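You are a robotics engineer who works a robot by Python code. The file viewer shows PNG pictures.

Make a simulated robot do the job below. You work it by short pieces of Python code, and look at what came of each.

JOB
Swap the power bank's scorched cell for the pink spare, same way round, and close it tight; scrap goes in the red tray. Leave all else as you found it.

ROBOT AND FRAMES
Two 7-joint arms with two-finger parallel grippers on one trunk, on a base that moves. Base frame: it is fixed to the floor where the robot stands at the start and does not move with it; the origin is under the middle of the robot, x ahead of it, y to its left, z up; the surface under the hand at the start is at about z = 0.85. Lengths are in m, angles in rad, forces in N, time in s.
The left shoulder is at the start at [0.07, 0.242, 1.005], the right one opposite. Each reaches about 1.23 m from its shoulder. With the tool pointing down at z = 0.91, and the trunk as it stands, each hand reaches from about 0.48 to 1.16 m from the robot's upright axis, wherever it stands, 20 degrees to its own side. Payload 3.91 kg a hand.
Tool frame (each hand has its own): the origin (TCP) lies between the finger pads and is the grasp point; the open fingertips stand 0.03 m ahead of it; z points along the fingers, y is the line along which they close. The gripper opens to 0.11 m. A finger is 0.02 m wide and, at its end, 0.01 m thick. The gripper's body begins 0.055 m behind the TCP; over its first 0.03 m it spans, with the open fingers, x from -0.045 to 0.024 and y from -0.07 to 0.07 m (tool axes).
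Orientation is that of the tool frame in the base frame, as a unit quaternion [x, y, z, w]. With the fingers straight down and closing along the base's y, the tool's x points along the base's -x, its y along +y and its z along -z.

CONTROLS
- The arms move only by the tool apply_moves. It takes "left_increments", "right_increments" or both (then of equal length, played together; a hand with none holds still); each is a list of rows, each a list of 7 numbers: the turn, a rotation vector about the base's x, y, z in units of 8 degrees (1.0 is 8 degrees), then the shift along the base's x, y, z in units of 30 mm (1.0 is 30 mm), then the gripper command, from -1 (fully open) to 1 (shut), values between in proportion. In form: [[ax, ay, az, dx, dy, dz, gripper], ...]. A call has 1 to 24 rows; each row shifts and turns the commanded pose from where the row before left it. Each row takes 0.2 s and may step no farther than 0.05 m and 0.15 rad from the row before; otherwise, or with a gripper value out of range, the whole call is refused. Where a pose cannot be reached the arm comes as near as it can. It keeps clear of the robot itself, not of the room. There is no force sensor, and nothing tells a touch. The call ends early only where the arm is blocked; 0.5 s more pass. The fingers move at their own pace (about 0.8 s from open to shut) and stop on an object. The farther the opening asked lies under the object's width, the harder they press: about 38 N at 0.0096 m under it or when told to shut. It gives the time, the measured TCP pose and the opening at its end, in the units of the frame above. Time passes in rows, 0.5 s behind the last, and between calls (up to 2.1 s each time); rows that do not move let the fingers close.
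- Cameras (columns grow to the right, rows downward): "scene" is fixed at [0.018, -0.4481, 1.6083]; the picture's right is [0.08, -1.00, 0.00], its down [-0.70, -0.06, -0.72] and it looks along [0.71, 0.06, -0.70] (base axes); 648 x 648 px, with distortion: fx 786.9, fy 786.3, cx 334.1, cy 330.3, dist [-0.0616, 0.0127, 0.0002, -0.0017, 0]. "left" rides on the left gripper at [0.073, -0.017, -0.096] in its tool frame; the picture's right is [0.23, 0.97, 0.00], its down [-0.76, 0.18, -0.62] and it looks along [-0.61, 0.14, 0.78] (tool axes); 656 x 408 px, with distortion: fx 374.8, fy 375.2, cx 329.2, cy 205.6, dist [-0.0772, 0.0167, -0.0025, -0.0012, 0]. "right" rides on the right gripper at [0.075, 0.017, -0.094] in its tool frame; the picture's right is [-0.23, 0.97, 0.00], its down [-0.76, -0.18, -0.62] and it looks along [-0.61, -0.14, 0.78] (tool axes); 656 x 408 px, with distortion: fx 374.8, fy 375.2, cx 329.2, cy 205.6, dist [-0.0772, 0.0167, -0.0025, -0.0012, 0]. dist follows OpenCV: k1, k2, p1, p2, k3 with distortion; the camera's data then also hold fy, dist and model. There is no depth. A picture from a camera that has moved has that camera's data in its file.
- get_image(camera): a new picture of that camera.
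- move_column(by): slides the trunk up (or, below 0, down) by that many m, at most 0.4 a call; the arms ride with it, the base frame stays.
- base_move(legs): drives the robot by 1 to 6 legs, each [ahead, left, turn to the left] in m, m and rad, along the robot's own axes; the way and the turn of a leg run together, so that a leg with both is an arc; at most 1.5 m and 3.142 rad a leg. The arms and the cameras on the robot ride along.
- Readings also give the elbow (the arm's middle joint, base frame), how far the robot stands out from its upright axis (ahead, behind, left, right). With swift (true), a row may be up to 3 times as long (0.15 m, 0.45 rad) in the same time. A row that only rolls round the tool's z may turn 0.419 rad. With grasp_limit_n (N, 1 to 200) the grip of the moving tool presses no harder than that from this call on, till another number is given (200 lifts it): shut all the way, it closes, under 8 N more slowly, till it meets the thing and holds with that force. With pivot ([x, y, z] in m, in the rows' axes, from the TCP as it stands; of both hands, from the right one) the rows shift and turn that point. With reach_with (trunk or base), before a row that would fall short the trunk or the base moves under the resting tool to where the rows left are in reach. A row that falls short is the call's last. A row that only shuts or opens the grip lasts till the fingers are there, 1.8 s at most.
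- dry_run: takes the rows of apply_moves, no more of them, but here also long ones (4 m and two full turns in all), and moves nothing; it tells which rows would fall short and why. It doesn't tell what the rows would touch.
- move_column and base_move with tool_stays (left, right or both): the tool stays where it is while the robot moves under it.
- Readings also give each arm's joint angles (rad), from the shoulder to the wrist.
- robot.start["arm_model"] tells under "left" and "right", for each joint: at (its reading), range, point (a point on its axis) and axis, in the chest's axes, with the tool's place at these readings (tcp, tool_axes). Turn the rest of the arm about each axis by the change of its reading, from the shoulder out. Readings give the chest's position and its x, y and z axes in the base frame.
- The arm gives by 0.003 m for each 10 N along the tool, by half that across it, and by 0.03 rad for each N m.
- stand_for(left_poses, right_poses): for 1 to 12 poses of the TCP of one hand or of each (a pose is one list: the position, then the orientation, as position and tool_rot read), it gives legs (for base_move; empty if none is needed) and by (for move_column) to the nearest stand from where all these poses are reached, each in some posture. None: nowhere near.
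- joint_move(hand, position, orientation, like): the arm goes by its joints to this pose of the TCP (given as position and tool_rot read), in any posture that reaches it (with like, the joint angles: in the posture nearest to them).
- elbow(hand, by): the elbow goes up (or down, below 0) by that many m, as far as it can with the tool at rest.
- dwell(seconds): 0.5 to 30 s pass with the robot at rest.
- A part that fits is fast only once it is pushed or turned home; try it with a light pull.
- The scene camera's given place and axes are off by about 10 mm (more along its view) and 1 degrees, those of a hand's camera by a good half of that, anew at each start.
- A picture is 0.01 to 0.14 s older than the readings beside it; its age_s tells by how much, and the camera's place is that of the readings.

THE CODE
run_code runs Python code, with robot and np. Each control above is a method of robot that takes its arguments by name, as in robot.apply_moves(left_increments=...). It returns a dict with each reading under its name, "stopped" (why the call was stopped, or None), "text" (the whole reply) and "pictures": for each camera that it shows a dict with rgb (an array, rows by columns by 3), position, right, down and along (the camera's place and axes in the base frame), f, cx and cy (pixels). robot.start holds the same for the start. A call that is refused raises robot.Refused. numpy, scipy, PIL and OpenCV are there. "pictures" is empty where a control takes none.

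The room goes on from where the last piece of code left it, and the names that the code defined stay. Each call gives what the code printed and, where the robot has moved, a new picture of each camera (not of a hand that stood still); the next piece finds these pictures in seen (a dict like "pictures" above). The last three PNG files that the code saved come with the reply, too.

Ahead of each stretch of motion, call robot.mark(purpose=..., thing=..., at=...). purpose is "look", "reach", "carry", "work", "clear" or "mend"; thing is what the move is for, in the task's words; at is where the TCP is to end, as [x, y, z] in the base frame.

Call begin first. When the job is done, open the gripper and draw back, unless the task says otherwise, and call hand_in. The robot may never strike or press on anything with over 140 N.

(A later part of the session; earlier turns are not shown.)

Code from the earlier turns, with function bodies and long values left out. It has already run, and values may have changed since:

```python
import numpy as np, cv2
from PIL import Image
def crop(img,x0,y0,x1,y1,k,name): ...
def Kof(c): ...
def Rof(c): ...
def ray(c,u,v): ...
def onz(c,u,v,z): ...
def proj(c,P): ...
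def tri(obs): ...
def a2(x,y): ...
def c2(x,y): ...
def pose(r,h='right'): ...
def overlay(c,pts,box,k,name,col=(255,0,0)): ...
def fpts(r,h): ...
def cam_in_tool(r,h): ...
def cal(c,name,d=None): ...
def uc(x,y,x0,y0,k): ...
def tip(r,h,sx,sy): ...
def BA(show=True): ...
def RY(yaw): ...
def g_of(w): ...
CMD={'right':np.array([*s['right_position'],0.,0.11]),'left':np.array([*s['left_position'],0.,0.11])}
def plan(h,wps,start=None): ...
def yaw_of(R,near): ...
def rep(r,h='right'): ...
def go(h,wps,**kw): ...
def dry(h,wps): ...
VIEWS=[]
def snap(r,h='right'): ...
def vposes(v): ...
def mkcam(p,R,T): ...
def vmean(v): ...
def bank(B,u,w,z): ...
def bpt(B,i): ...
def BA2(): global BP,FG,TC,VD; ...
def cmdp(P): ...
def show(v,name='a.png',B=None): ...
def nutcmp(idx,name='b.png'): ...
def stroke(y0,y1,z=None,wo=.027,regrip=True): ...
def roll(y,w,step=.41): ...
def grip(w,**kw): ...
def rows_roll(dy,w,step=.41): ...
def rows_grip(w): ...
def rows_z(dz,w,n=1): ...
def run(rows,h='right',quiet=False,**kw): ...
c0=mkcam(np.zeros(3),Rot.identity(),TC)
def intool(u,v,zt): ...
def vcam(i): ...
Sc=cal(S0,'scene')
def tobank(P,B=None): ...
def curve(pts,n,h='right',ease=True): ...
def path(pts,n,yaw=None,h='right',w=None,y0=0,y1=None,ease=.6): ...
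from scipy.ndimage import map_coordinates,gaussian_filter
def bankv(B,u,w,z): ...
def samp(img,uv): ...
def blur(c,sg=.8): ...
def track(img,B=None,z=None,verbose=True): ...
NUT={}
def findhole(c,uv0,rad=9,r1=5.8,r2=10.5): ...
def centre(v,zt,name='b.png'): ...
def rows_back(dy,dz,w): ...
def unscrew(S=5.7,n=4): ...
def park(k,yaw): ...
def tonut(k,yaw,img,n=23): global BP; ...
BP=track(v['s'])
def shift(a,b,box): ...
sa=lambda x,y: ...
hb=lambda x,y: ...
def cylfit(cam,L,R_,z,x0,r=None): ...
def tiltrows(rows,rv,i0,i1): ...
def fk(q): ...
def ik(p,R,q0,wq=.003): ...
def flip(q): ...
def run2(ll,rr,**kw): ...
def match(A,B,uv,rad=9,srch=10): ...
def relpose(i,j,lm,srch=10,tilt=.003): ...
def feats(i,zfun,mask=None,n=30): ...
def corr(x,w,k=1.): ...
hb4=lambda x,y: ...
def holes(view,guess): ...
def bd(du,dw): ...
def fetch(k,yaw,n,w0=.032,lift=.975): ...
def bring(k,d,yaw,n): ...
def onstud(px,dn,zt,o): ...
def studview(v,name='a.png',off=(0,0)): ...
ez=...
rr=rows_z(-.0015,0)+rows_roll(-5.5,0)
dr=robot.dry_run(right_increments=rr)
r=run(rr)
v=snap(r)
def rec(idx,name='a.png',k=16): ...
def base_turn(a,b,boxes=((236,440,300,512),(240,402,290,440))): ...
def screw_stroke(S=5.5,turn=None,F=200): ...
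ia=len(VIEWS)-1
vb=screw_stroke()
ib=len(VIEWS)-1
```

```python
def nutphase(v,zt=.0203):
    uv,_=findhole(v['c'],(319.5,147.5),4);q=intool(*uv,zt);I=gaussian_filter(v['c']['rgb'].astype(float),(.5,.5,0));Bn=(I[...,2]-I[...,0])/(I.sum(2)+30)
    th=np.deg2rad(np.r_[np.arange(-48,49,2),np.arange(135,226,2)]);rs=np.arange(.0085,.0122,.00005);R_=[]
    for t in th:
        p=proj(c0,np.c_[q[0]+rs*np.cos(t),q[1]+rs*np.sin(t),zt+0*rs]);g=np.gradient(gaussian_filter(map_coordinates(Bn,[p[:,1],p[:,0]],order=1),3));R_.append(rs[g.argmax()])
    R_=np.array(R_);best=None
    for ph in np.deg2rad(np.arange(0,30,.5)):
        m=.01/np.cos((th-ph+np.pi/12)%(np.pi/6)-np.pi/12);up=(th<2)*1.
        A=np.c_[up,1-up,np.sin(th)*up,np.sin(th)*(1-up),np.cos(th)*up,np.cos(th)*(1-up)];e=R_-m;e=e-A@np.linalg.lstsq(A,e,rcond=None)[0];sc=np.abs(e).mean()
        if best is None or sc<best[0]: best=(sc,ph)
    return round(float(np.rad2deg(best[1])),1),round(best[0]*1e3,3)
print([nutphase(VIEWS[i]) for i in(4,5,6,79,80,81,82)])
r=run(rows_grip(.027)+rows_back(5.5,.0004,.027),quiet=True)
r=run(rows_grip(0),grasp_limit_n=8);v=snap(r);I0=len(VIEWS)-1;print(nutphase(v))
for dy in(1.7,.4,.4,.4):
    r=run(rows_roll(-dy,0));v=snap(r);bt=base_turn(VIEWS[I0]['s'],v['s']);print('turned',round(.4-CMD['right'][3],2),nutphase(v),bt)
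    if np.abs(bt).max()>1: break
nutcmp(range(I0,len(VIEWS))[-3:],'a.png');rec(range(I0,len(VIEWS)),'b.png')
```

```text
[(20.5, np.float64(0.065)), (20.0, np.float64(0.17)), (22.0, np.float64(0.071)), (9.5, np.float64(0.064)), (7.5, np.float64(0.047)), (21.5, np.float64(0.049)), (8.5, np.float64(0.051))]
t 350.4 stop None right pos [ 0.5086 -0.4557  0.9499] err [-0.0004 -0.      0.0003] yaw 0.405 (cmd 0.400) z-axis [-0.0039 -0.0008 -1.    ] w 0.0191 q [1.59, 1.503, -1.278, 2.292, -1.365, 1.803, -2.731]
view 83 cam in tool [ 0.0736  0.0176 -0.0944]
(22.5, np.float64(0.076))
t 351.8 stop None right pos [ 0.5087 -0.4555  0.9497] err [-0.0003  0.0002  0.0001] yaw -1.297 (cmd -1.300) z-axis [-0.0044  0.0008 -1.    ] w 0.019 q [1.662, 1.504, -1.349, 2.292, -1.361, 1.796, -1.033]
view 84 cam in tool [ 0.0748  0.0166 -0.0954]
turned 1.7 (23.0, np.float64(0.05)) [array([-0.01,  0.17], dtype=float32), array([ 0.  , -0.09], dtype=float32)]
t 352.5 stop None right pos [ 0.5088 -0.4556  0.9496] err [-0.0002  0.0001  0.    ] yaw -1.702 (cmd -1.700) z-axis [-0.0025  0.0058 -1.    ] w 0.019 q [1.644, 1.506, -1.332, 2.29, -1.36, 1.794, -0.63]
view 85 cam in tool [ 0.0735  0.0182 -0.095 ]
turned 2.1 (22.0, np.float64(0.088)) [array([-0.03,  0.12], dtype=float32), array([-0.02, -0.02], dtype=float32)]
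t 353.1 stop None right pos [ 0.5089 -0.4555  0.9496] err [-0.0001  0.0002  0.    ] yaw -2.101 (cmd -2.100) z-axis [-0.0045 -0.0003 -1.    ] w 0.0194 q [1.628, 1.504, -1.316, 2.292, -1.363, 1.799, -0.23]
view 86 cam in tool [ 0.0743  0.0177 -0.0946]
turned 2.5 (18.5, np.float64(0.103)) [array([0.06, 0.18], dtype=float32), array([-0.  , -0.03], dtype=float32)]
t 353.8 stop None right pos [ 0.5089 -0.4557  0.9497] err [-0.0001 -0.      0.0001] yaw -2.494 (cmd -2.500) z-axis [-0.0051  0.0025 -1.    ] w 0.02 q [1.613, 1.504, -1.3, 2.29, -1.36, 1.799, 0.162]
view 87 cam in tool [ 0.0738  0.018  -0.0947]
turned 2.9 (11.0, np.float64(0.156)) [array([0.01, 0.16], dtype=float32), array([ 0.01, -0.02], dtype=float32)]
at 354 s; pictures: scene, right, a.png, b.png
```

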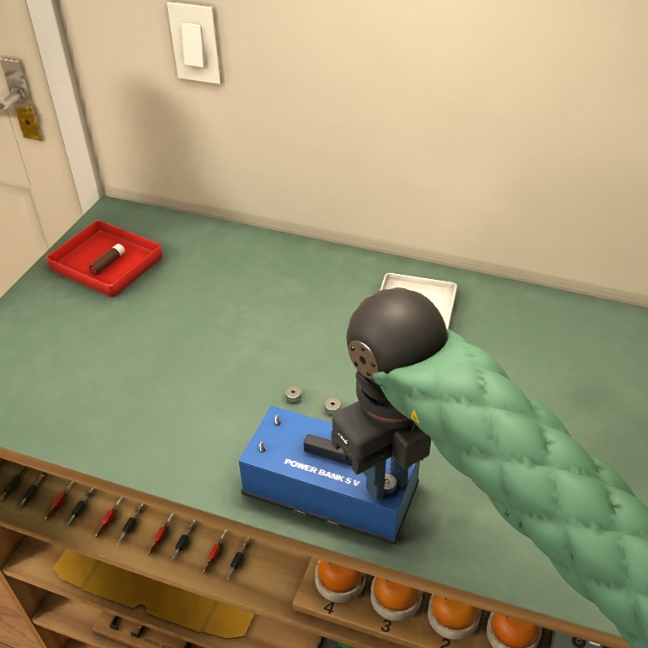

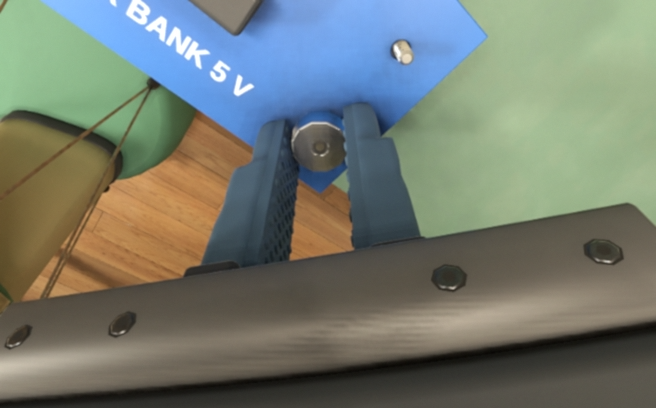

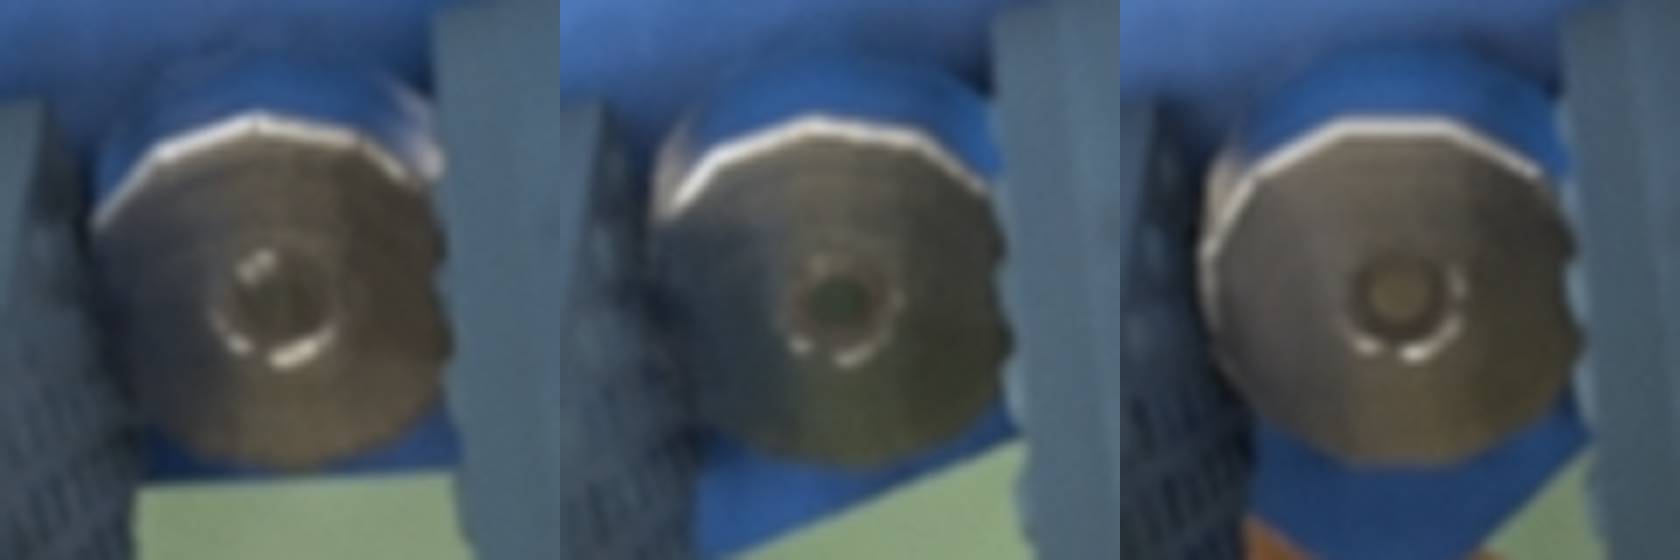

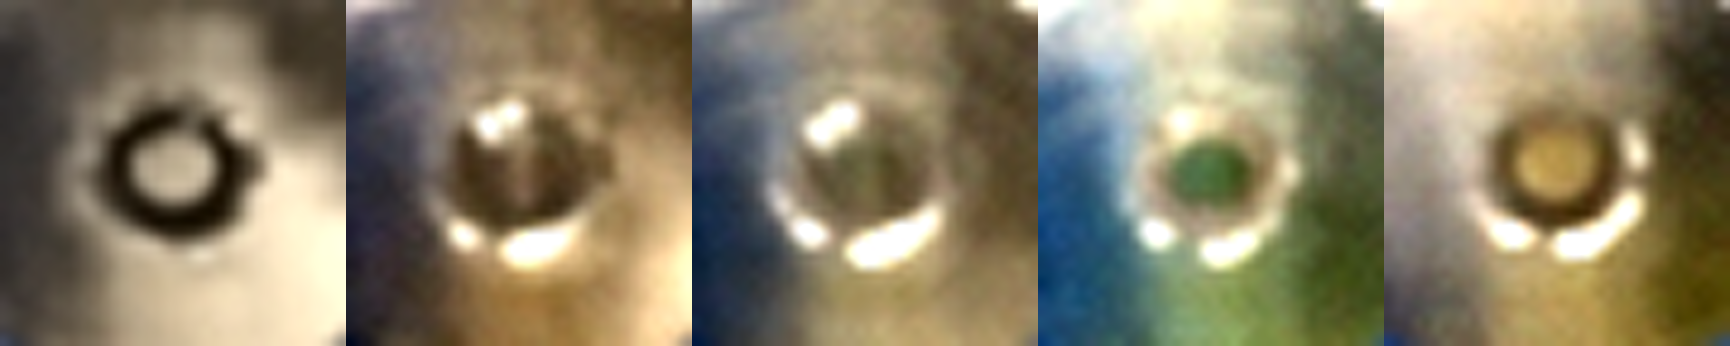

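```python
r=run(rows_grip(0),grasp_limit_n=200);v=snap(r);I1=len(VIEWS)-1;print(nutphase(v))
for i in range(6):
    r=run(rows_roll(-.1,0));v=snap(r);bt=base_turn(VIEWS[I1]['s'],v['s']);print('turned',round(.4-CMD['right'][3],2),nutphase(v),bt)
    if np.abs(bt).max()>.7: break
nutcmp(range(I1,len(VIEWS))[-3:],'a.png')
```

```text
t 354.5 stop None right pos [ 0.5088 -0.4557  0.9497] err [-0.0002 -0.      0.0001] yaw -2.499 (cmd -2.500) z-axis [-0.0013  0.0038 -1.    ] w 0.0194 q [1.613, 1.506, -1.3, 2.292, -1.361, 1.796, 0.166]
view 88 cam in tool [ 0.0752  0.0172 -0.0945]
(11.5, np.float64(0.162))
t 355.1 stop None right pos [ 0.5088 -0.4557  0.9497] err [-0.0002 -0.      0.0001] yaw -2.590 (cmd -2.600) z-axis [-0.0005  0.0019 -1.    ] w 0.0194 q [1.609, 1.504, -1.295, 2.292, -1.363, 1.799, 0.258]
view 89 cam in tool [ 0.0748  0.0178 -0.0943]
turned 3.0 (13.0, np.float64(0.158)) [array([ 0.01, -0.02], dtype=float32), array([0.01, 0.02], dtype=float32)]
t 355.7 stop None right pos [ 0.5088 -0.4557  0.9497] err [-0.0002 -0.      0.0001] yaw -2.690 (cmd -2.700) z-axis [-0.0004  0.0019 -1.    ] w 0.0194 q [1.606, 1.504, -1.292, 2.292, -1.363, 1.799, 0.358]
view 90 cam in tool [ 0.0749  0.0176 -0.0953]
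turned 3.1 (13.0, np.float64(0.158)) [array([ 0.  , -0.01], dtype=float32), array([ 0.02, -0.  ], dtype=float32)]
t 356.2 stop None right pos [ 0.5089 -0.4557  0.9497] err [-0.0001 -0.      0.0001] yaw -2.788 (cmd -2.800) z-axis [-0.0046  0.0032 -1.    ] w 0.0194 q [1.6, 1.503, -1.288, 2.29, -1.361, 1.801, 0.457]
view 91 cam in tool [ 0.0737  0.0168 -0.0938]
turned 3.2 (12.5, np.float64(0.153)) [array([-0.01, -0.04], dtype=float32), array([0.01, 0.01], dtype=float32)]
t 356.7 stop None right pos [ 0.5089 -0.4556  0.9497] err [-0.0001  0.0001  0.0001] yaw -2.889 (cmd -2.900) z-axis [ 0.0037  0.0025 -1.    ] w 0.0195 q [1.599, 1.504, -1.283, 2.293, -1.365, 1.798, 0.56]
view 92 cam in tool [ 0.0748  0.0169 -0.0944]
turned 3.3 (11.0, np.float64(0.15)) [array([ 0.01, -0.06], dtype=float32), array([0.01, 0.01], dtype=float32)]
t 357.3 stop None right pos [ 0.5093 -0.4553  0.9497] err [0.0003 0.0004 0.0001] yaw -2.989 (cmd -3.000) z-axis [ 0.  0. -1.] w 0.0198 q [1.712, 1.504, -1.4, 2.292, -1.363, 1.792, 0.658]
view 93 cam in tool [ 0.075   0.0186 -0.0942]
turned 3.4 (7.5, np.float64(0.132)) [array([-0.07, -0.05], dtype=float32), array([0.02, 0.01], dtype=float32)]
t 357.8 stop None right pos [ 0.5099 -0.4557  0.951 ] err [ 0.0009 -0.      0.0014] yaw -3.090 (cmd -3.100) z-axis [ 0.0001 -0.002  -1.    ] w 0.0198 q [1.707, 1.503, -1.395, 2.292, -1.363, 1.794, 0.759]
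view 94 cam in tool [ 0.0734  0.0173 -0.0934]
turned 3.5 (2.5, np.float64(0.129)) [array([-0.07, -0.06], dtype=float32), array([0.03, 0.02], dtype=float32)]
at 358 s; pictures: scene, right, a.png
```

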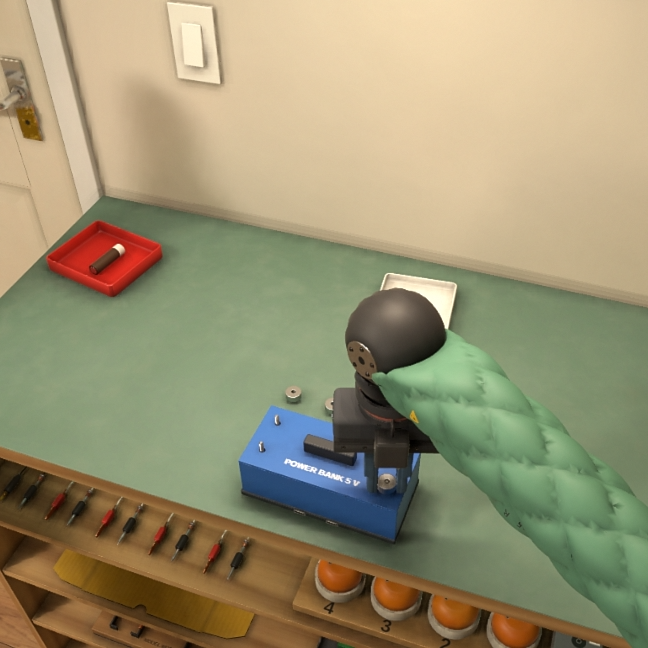

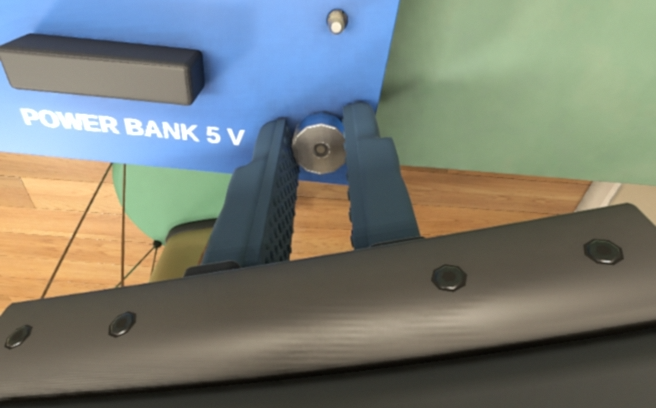

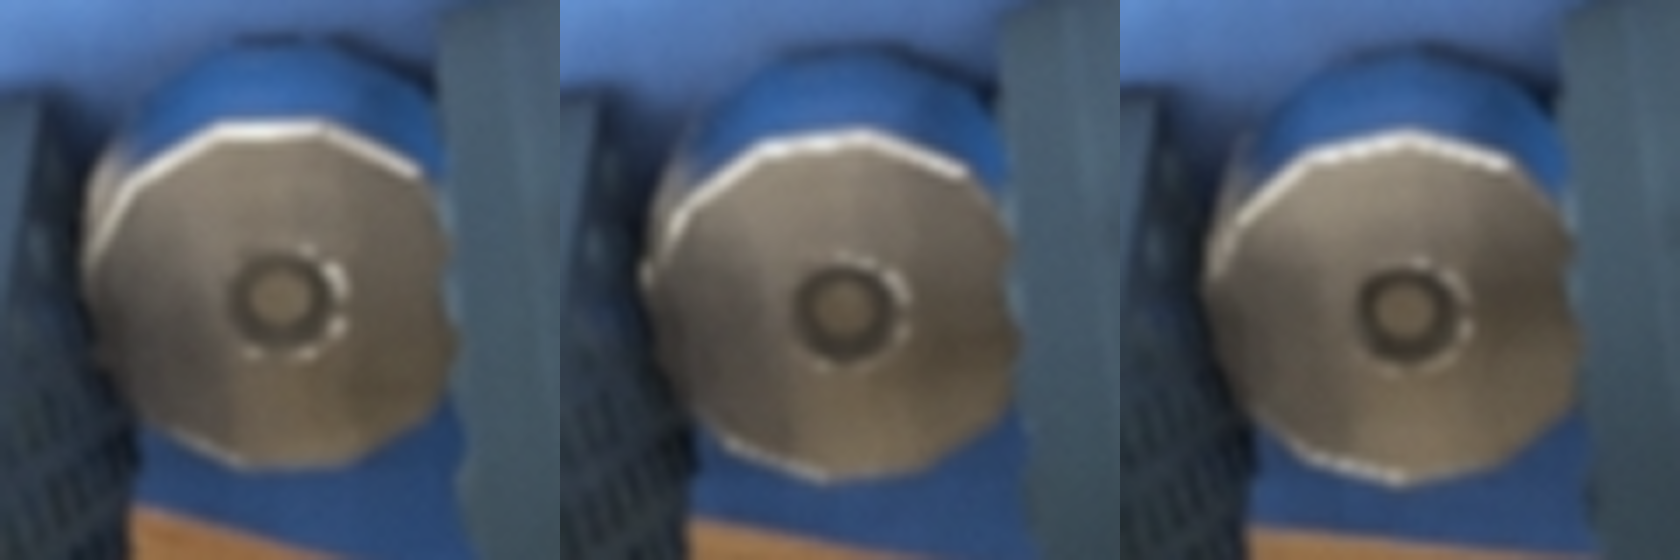

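```python
def leave(k):
    c=CMD['right'].copy();robot.mark(purpose="clear",thing=k+" thumb nut",at=[float(c[0]),float(c[1]),.975]);run(rows_grip(.03),quiet=True)
def bring(k,d,yaw,n,adj=(0,0)):
    r=run([[0,0,0,d[0]/.03,d[1]/.03,0,g_of(.026)]]+rows_grip(0),grasp_limit_n=200,quiet=True);assert .017<r['right_width']<.021,r['right_width']
    c=CMD['right'].copy();t=cmdp([*(bpt(BP,'n'+k)[:2]+adj),.9665]);dv=t[:2]-c[:2];e=dv/np.linalg.norm(dv)
    robot.mark(purpose="carry",thing=k+" thumb nut onto its stud",at=[float(t[0]),float(t[1]),.952])
    rr=path([(c[0],c[1],.93),(*(c[:2]+e*.025),.978),(*(t[:2]-e*.018),.99),(t[0],t[1],.977),t],n,yaw=yaw,y0=1,y1=n-3)
    dr=robot.dry_run(right_increments=rr);assert 'every row' in dr['text'],dr['text']
    r=run(rr);v=snap(r);print(vmean(v)[0]-CMD['right'][:3])
    uv,sc=findhole(v['c'],(319.5,148),5);q=intool(*uv,.0203);print('nut in tool',q,sc)
    zt,o=studview(v,off=q[:2]);sp=proj(Sc,bpt(BP,'n'+k))[0].astype(int)
    overlay(cal(v['s'],'scene'),[bpt(BP,'n'+k)+[0,0,z] for z in(-.013,0,.0166)],(sp[0]-25,sp[1]-30,sp[0]+25,sp[1]+20),14,'c.png')
    return q,zt,o
leave('NR')
d=fetch('FL',-1.2,19,w0=.03)
```

```text
t 362.8 stop None right pos [ 0.6915 -0.3298  0.8829] err [-0.0005  0.0006 -0.0002] yaw -1.197 (cmd -1.200) z-axis [-0.0028 -0.0005 -1.    ] w 0.0317 q [1.55, 1.082, -1.41, 2.009, -1.524, 1.7, -1.016]
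view 95 cam in tool [ 0.0747  0.0178 -0.0944]
hole (np.float64(316.77031522590374), np.float64(148.91311087057795)) score 0.69 in tool [ 0.     -0.001   0.0203] base shift [-0.001  -0.0003  0.    ]
at 363 s; pictures: scene, right, b.png
```

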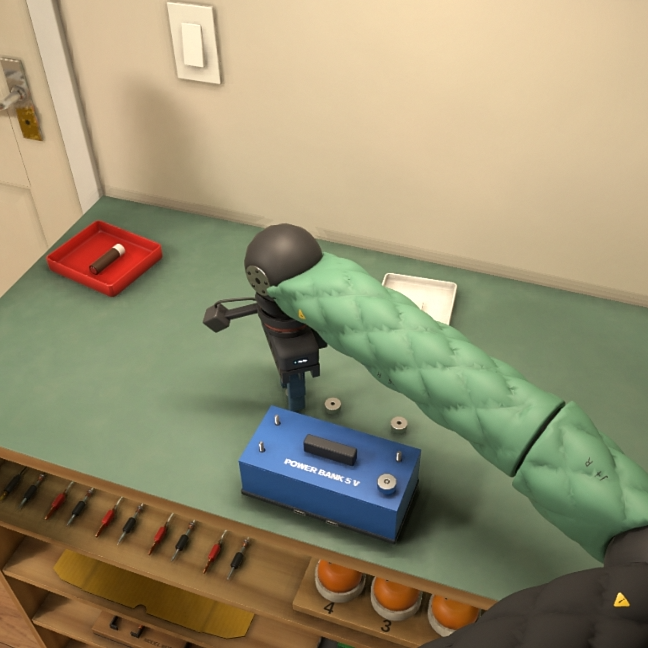

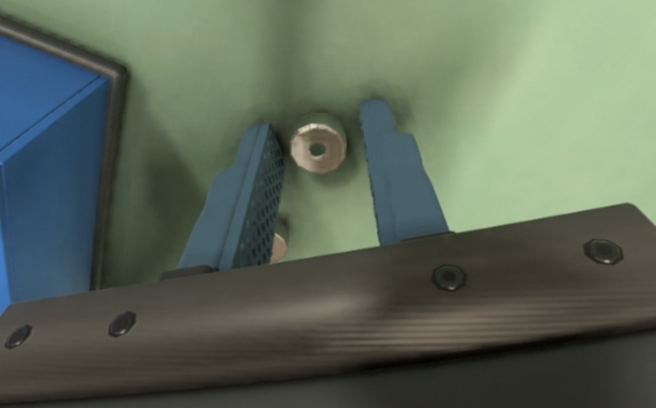

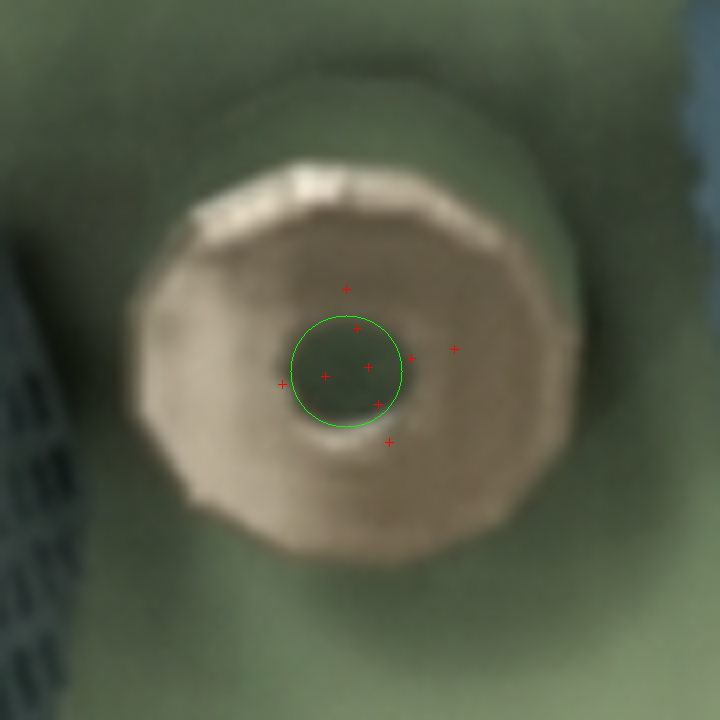

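```python
q,zt,o=bring('FL',d*.6,.63,17)
```

```text
t 367.5 stop None right pos [ 0.5931 -0.3265  0.9672] err [0.0009 0.0001 0.0009] yaw 0.633 (cmd 0.630) z-axis [-0.0044  0.0007 -1.    ] w 0.019 q [1.604, 1.164, -1.262, 2.194, -1.363, 1.833, -2.717]
view 96 cam in tool [ 0.0753  0.0187 -0.093 ]
[0.0003 0.0007 0.0004]
nut in tool [-0.0009  0.0002  0.0203] 0.6267047097230093
crop 295 87 zt 0.05011982223958744
at 368 s; pictures: scene, right, a.png, c.png
```

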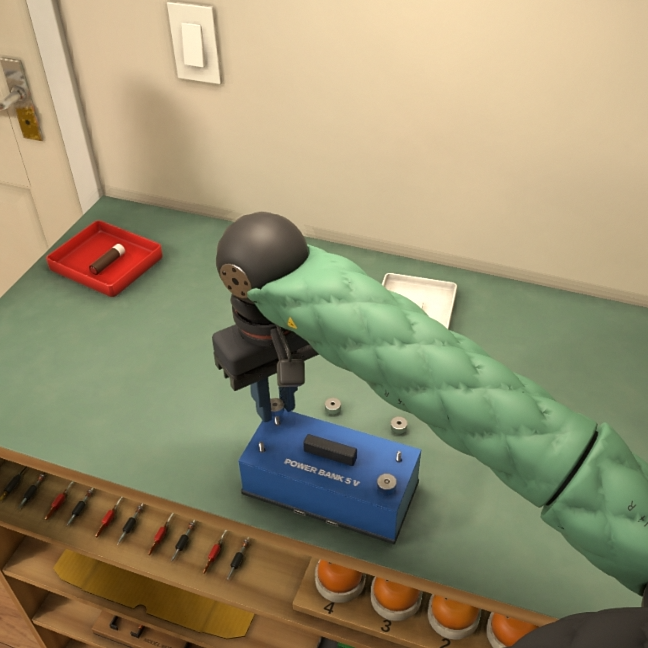

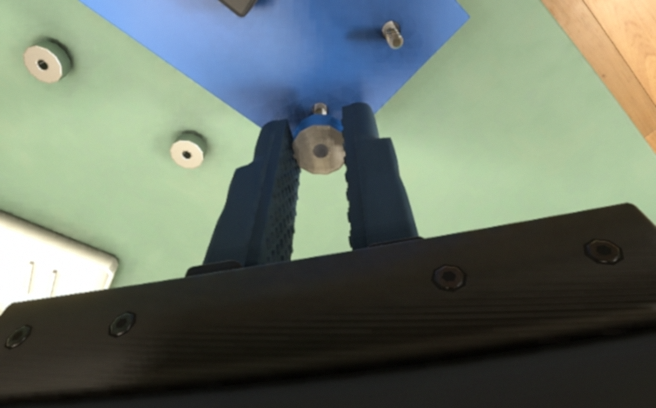

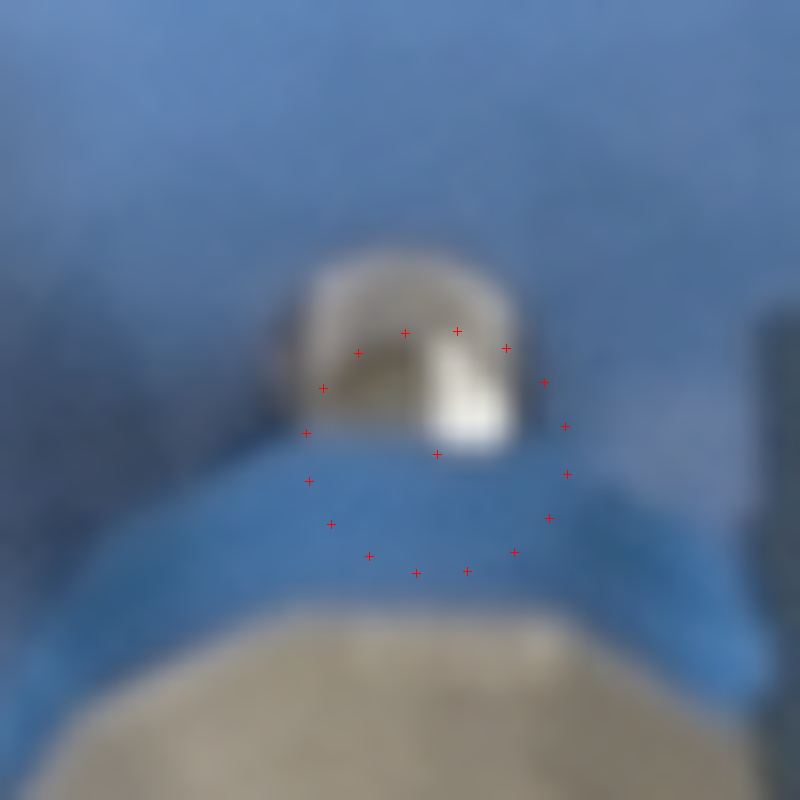

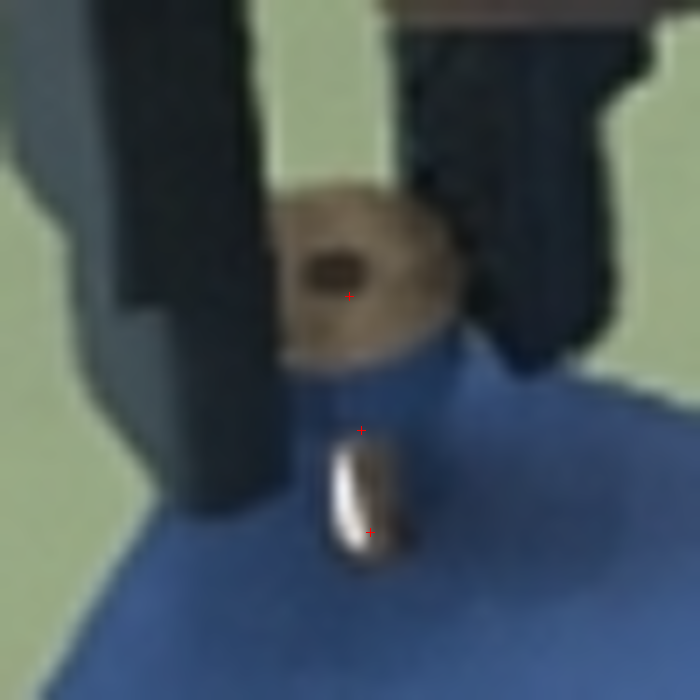

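```python
def footshift(dx,dy,q,zt,k=1.):
    uv=proj(c0,[q[0],q[1],zt])[0]+np.array([dx,dy])/16;p=intool(*uv,zt);d=RY(CMD['right'][3]).apply([p[0]-q[0],p[1]-q[1],0]);print('shift',d);return d*k
d=footshift(-22,-85,q,zt)
sp=proj(Sc,bpt(BP,'nFL'))[0].astype(int);P=onz(Sc,*uc(337,272,sp[0]-25,sp[1]-30,14),.9464);print('scene says',bpt(BP,'nFL')-P)
def nudge(k,d):
    r=run([[0,0,0,d[0]/.03,d[1]/.03,-.0008/.03,1],[0,0,0,0,0,-.0004/.03,1]]);v=snap(r);print(vmean(v)[0]-CMD['right'][:3])
    zt,o=studview(v,off=q[:2]);sp=proj(Sc,bpt(BP,'n'+k))[0].astype(int)
    overlay(cal(v['s'],'scene'),[bpt(BP,'n'+k)+[0,0,z] for z in(-.013,0,.0154)],(sp[0]-25,sp[1]-30,sp[0]+25,sp[1]+20),14,'c.png');return zt
zt=nudge('FL',d*.9)
```

```text
shift [-0.002  -0.0015  0.    ]
scene says [-0.0022 -0.0012 -0.0169]
t 368.1 stop None right pos [ 0.5899 -0.3284  0.9656] err [-0.0005 -0.0005  0.0005] yaw 0.630 (cmd 0.630) z-axis [-0.0025  0.0013 -1.    ] w 0.019 q [1.602, 1.169, -1.262, 2.197, -1.363, 1.831, -2.717]
view 97 cam in tool [ 0.0743  0.0176 -0.0941]
[-0.0004 -0.      0.0006]
crop 295 89 zt 0.04904827887336871
at 368 s; pictures: scene, a.png, c.png
```

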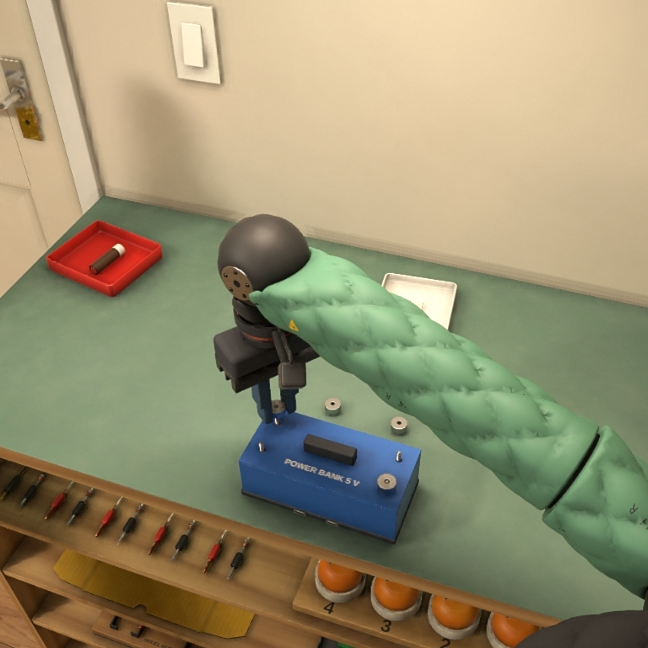

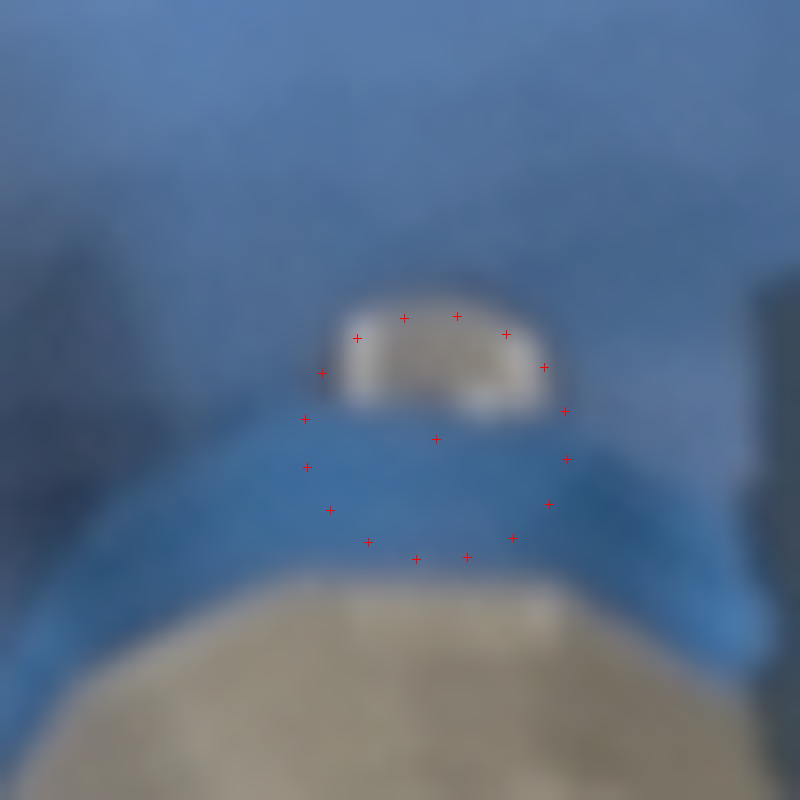

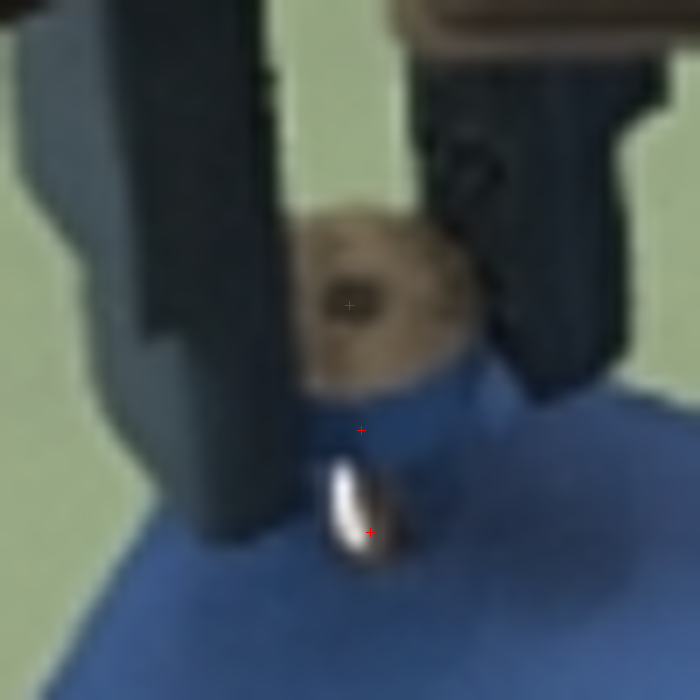

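```python
print(CMD, NUT)
v=VIEWS[97]
print(q,zt)
zt_,o_=studview(v,off=q[:2])
Image.fromarray(v['c']['rgb']).save('b.png')
Image.fromarray(v['s']['rgb']).save('c.png')
print(vmean(v)[0]-CMD['right'][:3])
```

```text
{'right': array([ 0.5904, -0.3279,  0.9651,  0.63  ,  0.    ]), 'left': array([0.85, 0.22, 1.09, 0.  , 0.11])} {'NR': array([ 0.6315, -0.5226,  0.863 ]), 'FR': array([ 0.6479, -0.4695,  0.863 ]), 'NL': array([ 0.6748, -0.3829,  0.863 ]), 'FL': array([ 0.692, -0.33 ,  0.863])}
[-0.0009  0.0002  0.0203] 0.04904827887336871
crop 295 89 zt 0.04904827887336871
[-0.0004 -0.      0.0006]
at 368 s; pictures: a.png, b.png, c.png
```

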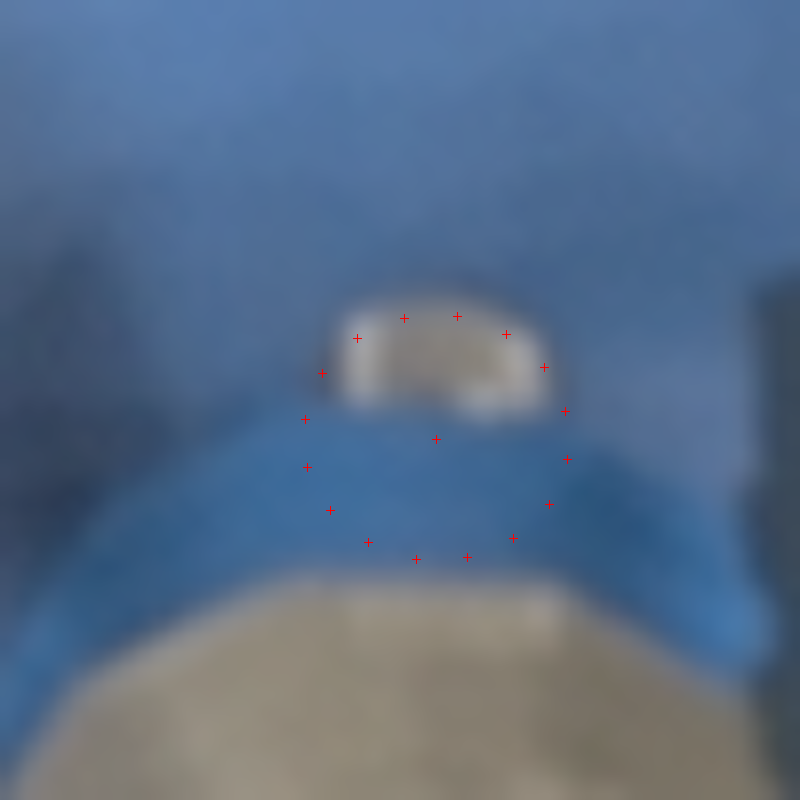

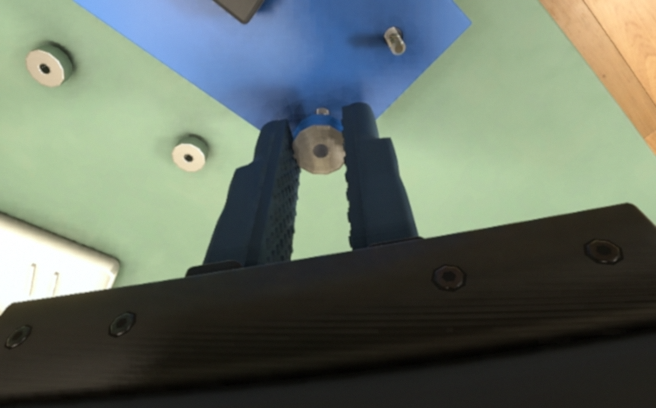

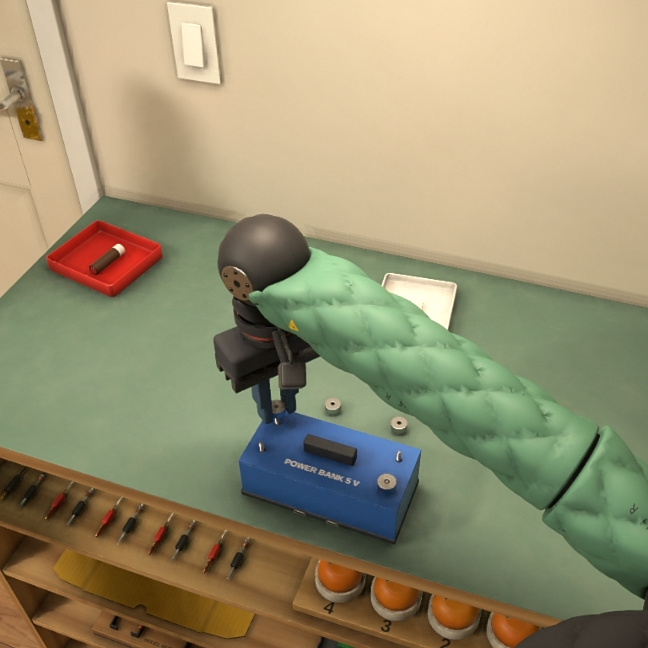

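```python
d=footshift(12,-25,q,zt,.85)
c=CMD['right']
robot.mark(purpose="carry",thing="FL thumb nut onto its stud",at=[float(c[0]+d[0]),float(c[1]+d[1]),.952])
r=run([[0,0,0,d[0]/.03,d[1]/.03,-.0004/.03,1]]+rows_z(-.0056,0,4));v=snap(r)
print(vmean(v)[0]-CMD['right'][:3],CMD['right'])
nutcmp([97,len(VIEWS)-1])
```

```text
shift [-0.0008  0.      0.    ]
t 369.5 stop None right pos [ 0.5904 -0.3275  0.9602] err [0.0006 0.0003 0.0011] yaw 0.630 (cmd 0.630) z-axis [-0.0025  0.0013 -1.    ] w 0.0188 q [1.592, 1.173, -1.264, 2.201, -1.372, 1.824, -2.719]
view 98 cam in tool [ 0.0745  0.0162 -0.093 ]
[0.0011 0.0004 0.0006] [ 0.5898 -0.3278  0.9591  0.63    0.    ]
at 369 s; pictures: scene, right, b.png
```

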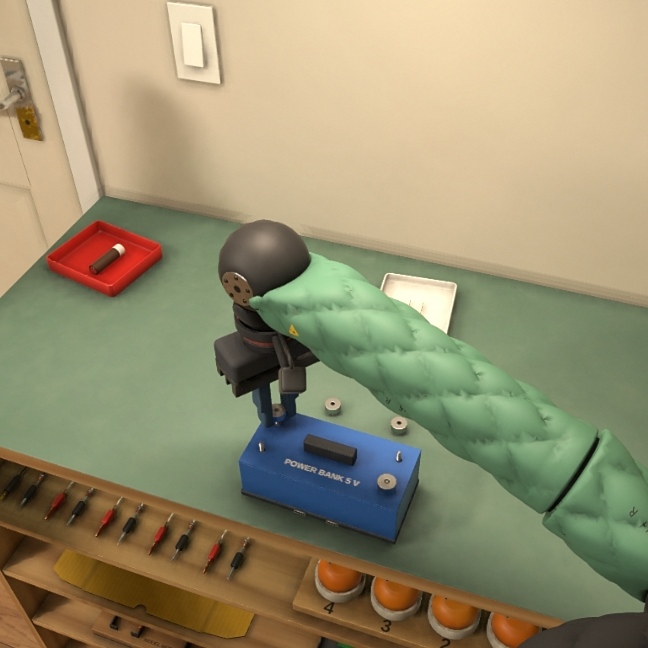

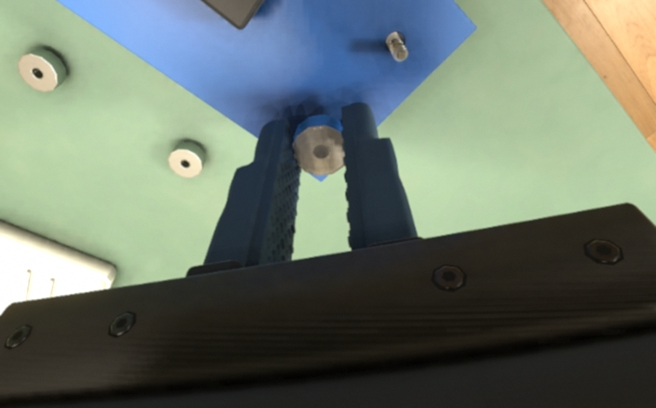

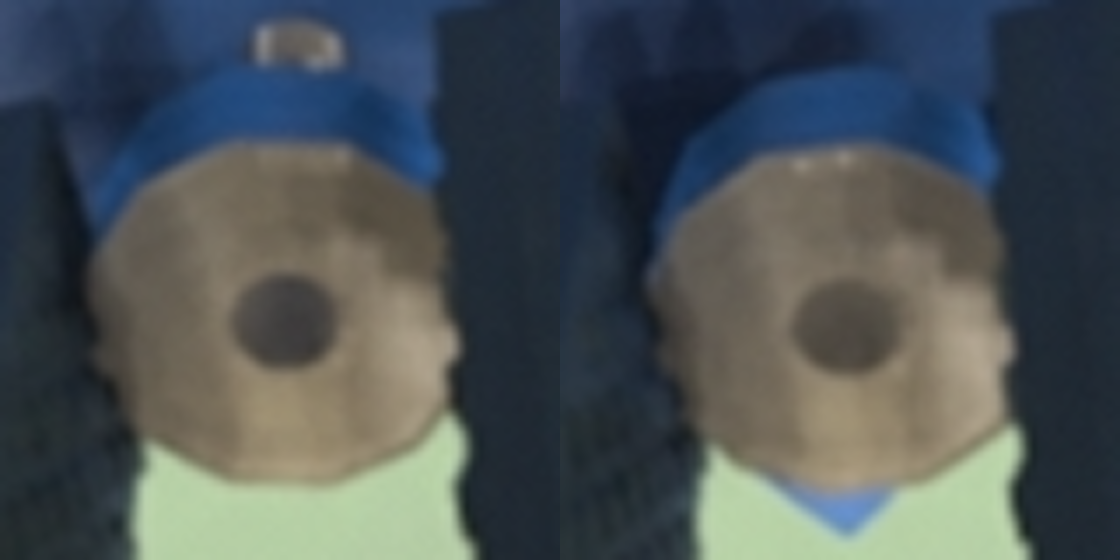

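```python
sceneA=VIEWS[98]['s']
r=run([[0,0,0,.0007/.03,.0002/.03,-.0024/.03,1]]+rows_z(-.0048,0,2));v=snap(r)
e=vmean(v)[0]-CMD['right'][:3];print(e,CMD['right'])
if e[2]<.0028:
    c=CMD['right']
    robot.mark(purpose="work",thing="FL thumb nut: screw it down",at=[float(c[0]),float(c[1]),.9496])
    r=run(rows_z(-.0015,0)+rows_roll(-5.5,0));v=snap(r)
    print(vmean(v)[0]-CMD['right'][:3],CMD['right'],nutphase(v))
rec([4,len(VIEWS)-2,len(VIEWS)-1])
nutcmp([len(VIEWS)-2,len(VIEWS)-1])
```

```text
t 370.4 stop None right pos [ 0.5904 -0.3258  0.952 ] err [-0.0001  0.0018  0.0001] yaw 0.630 (cmd 0.630) z-axis [-0.0019 -0.0006 -1.    ] w 0.0188 q [1.581, 1.173, -1.269, 2.206, -1.384, 1.815, -2.719]
view 99 cam in tool [ 0.0754  0.0159 -0.0939]
[0.0001 0.0014 0.0001] [ 0.5905 -0.3276  0.9519  0.63    0.    ]
t 374.0 stop None right pos [ 0.5911 -0.3273  0.9523] err [0.0006 0.0003 0.0019] yaw -4.875 (cmd -4.870) z-axis [-0.0013  0.0015 -1.    ] w 0.0187 q [1.766, 1.19, -1.484, 2.208, -1.358, 1.738, 2.772]
view 100 cam in tool [ 0.0754  0.0183 -0.0922]
[-0.      0.0001  0.0009] [ 0.5905 -0.3276  0.9504 -4.87    0.    ] (6.5, np.float64(0.139))
at 374 s; pictures: scene, right, a.png, b.png
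```

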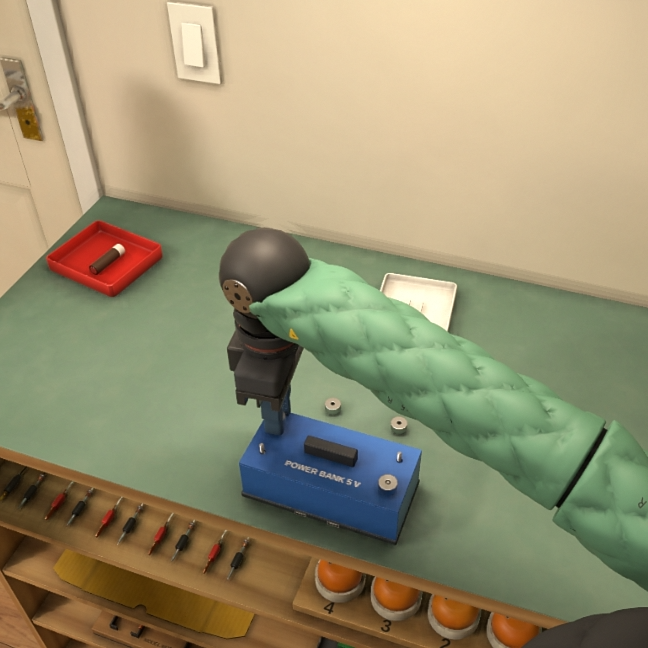

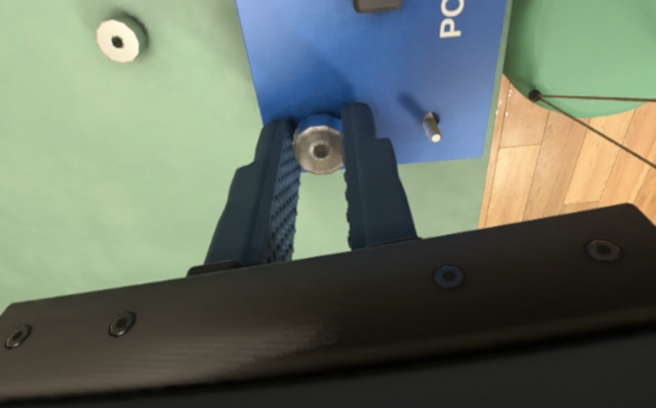

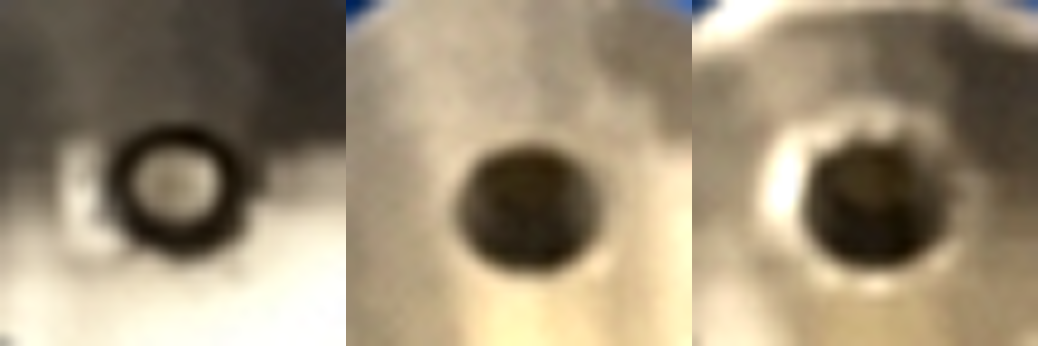

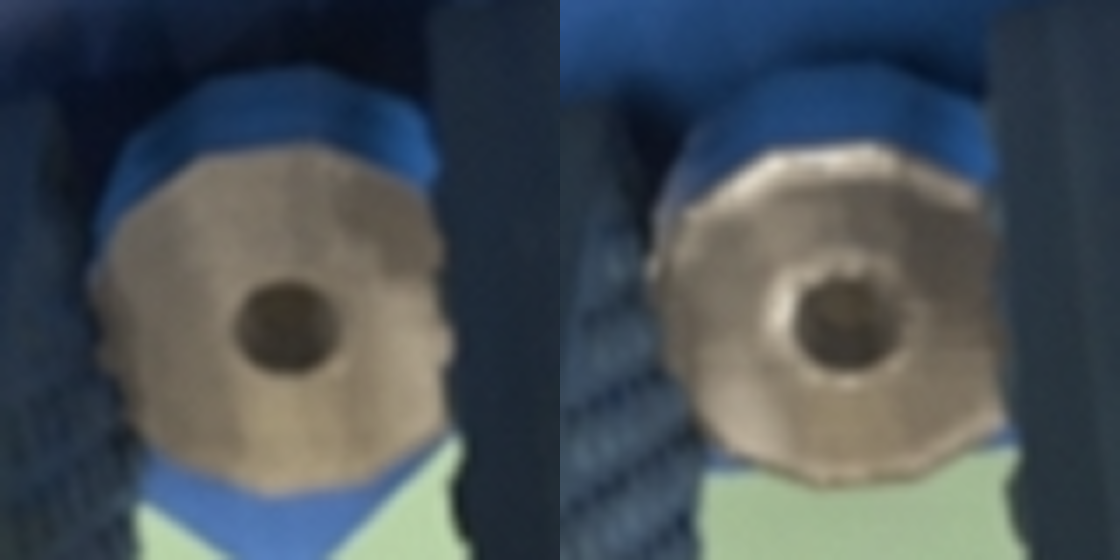

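```python
RB=((370,490,425,545),(372,445,425,495),(236,455,300,512))
print(base_turn(VIEWS[97]['s'],VIEWS[98]['s'],RB),base_turn(VIEWS[97]['s'],VIEWS[99]['s'],RB),base_turn(VIEWS[97]['s'],VIEWS[100]['s'],RB))
v=screw_stroke();print(vmean(v)[0]-CMD['right'][:3],nutphase(v),base_turn(VIEWS[97]['s'],v['s'],RB))
v=screw_stroke();print(vmean(v)[0]-CMD['right'][:3],nutphase(v),base_turn(VIEWS[97]['s'],v['s'],RB))
n=len(VIEWS)
rec([4,n-3,n-2,n-1])
nutcmp([n-2,n-1])
```

```text
[array([-0.  ,  0.06], dtype=float32), array([ 0.03, -0.05], dtype=float32), array([0.05, 0.03], dtype=float32)] [array([-0.16,  0.05], dtype=float32), array([-0.17, -0.14], dtype=float32), array([-0.1 ,  0.35], dtype=float32)] [array([0.92, 0.51], dtype=float32), array([0.69, 0.78], dtype=float32), array([0.66, 1.68], dtype=float32)]
t 381.6 stop None right pos [ 0.5905 -0.3275  0.9499] err [ 0.      0.0001 -0.0001] yaw -4.871 (cmd -4.870) z-axis [-0.0013  0.0015 -1.    ] w 0.0187 q [1.775, 1.189, -1.492, 2.206, -1.354, 1.735, 2.768]
view 101 cam in tool [ 0.0738  0.0186 -0.0955]
[-0.0007  0.0008  0.0006] (22.0, np.float64(0.057)) [array([0.99, 0.56], dtype=float32), array([0.83, 0.79], dtype=float32), array([0.77, 1.43], dtype=float32)]
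t 389.0 stop None right pos [ 0.5901 -0.3269  0.9511] err [-0.0004  0.0007  0.0015] yaw -4.875 (cmd -4.870) z-axis [ 0.0026 -0.0031 -1.    ] w 0.0184 q [1.763, 1.189, -1.484, 2.211, -1.365, 1.737, 2.775]
view 102 cam in tool [ 0.0751  0.018  -0.0923]
[-0.0009  0.0008  0.0006] (7.0, np.float64(0.147)) [array([0.97, 0.57], dtype=float32), array([0.88, 0.83], dtype=float32), array([0.79, 1.3 ], dtype=float32)]
at 389 s; pictures: scene, a.png, b.png
```

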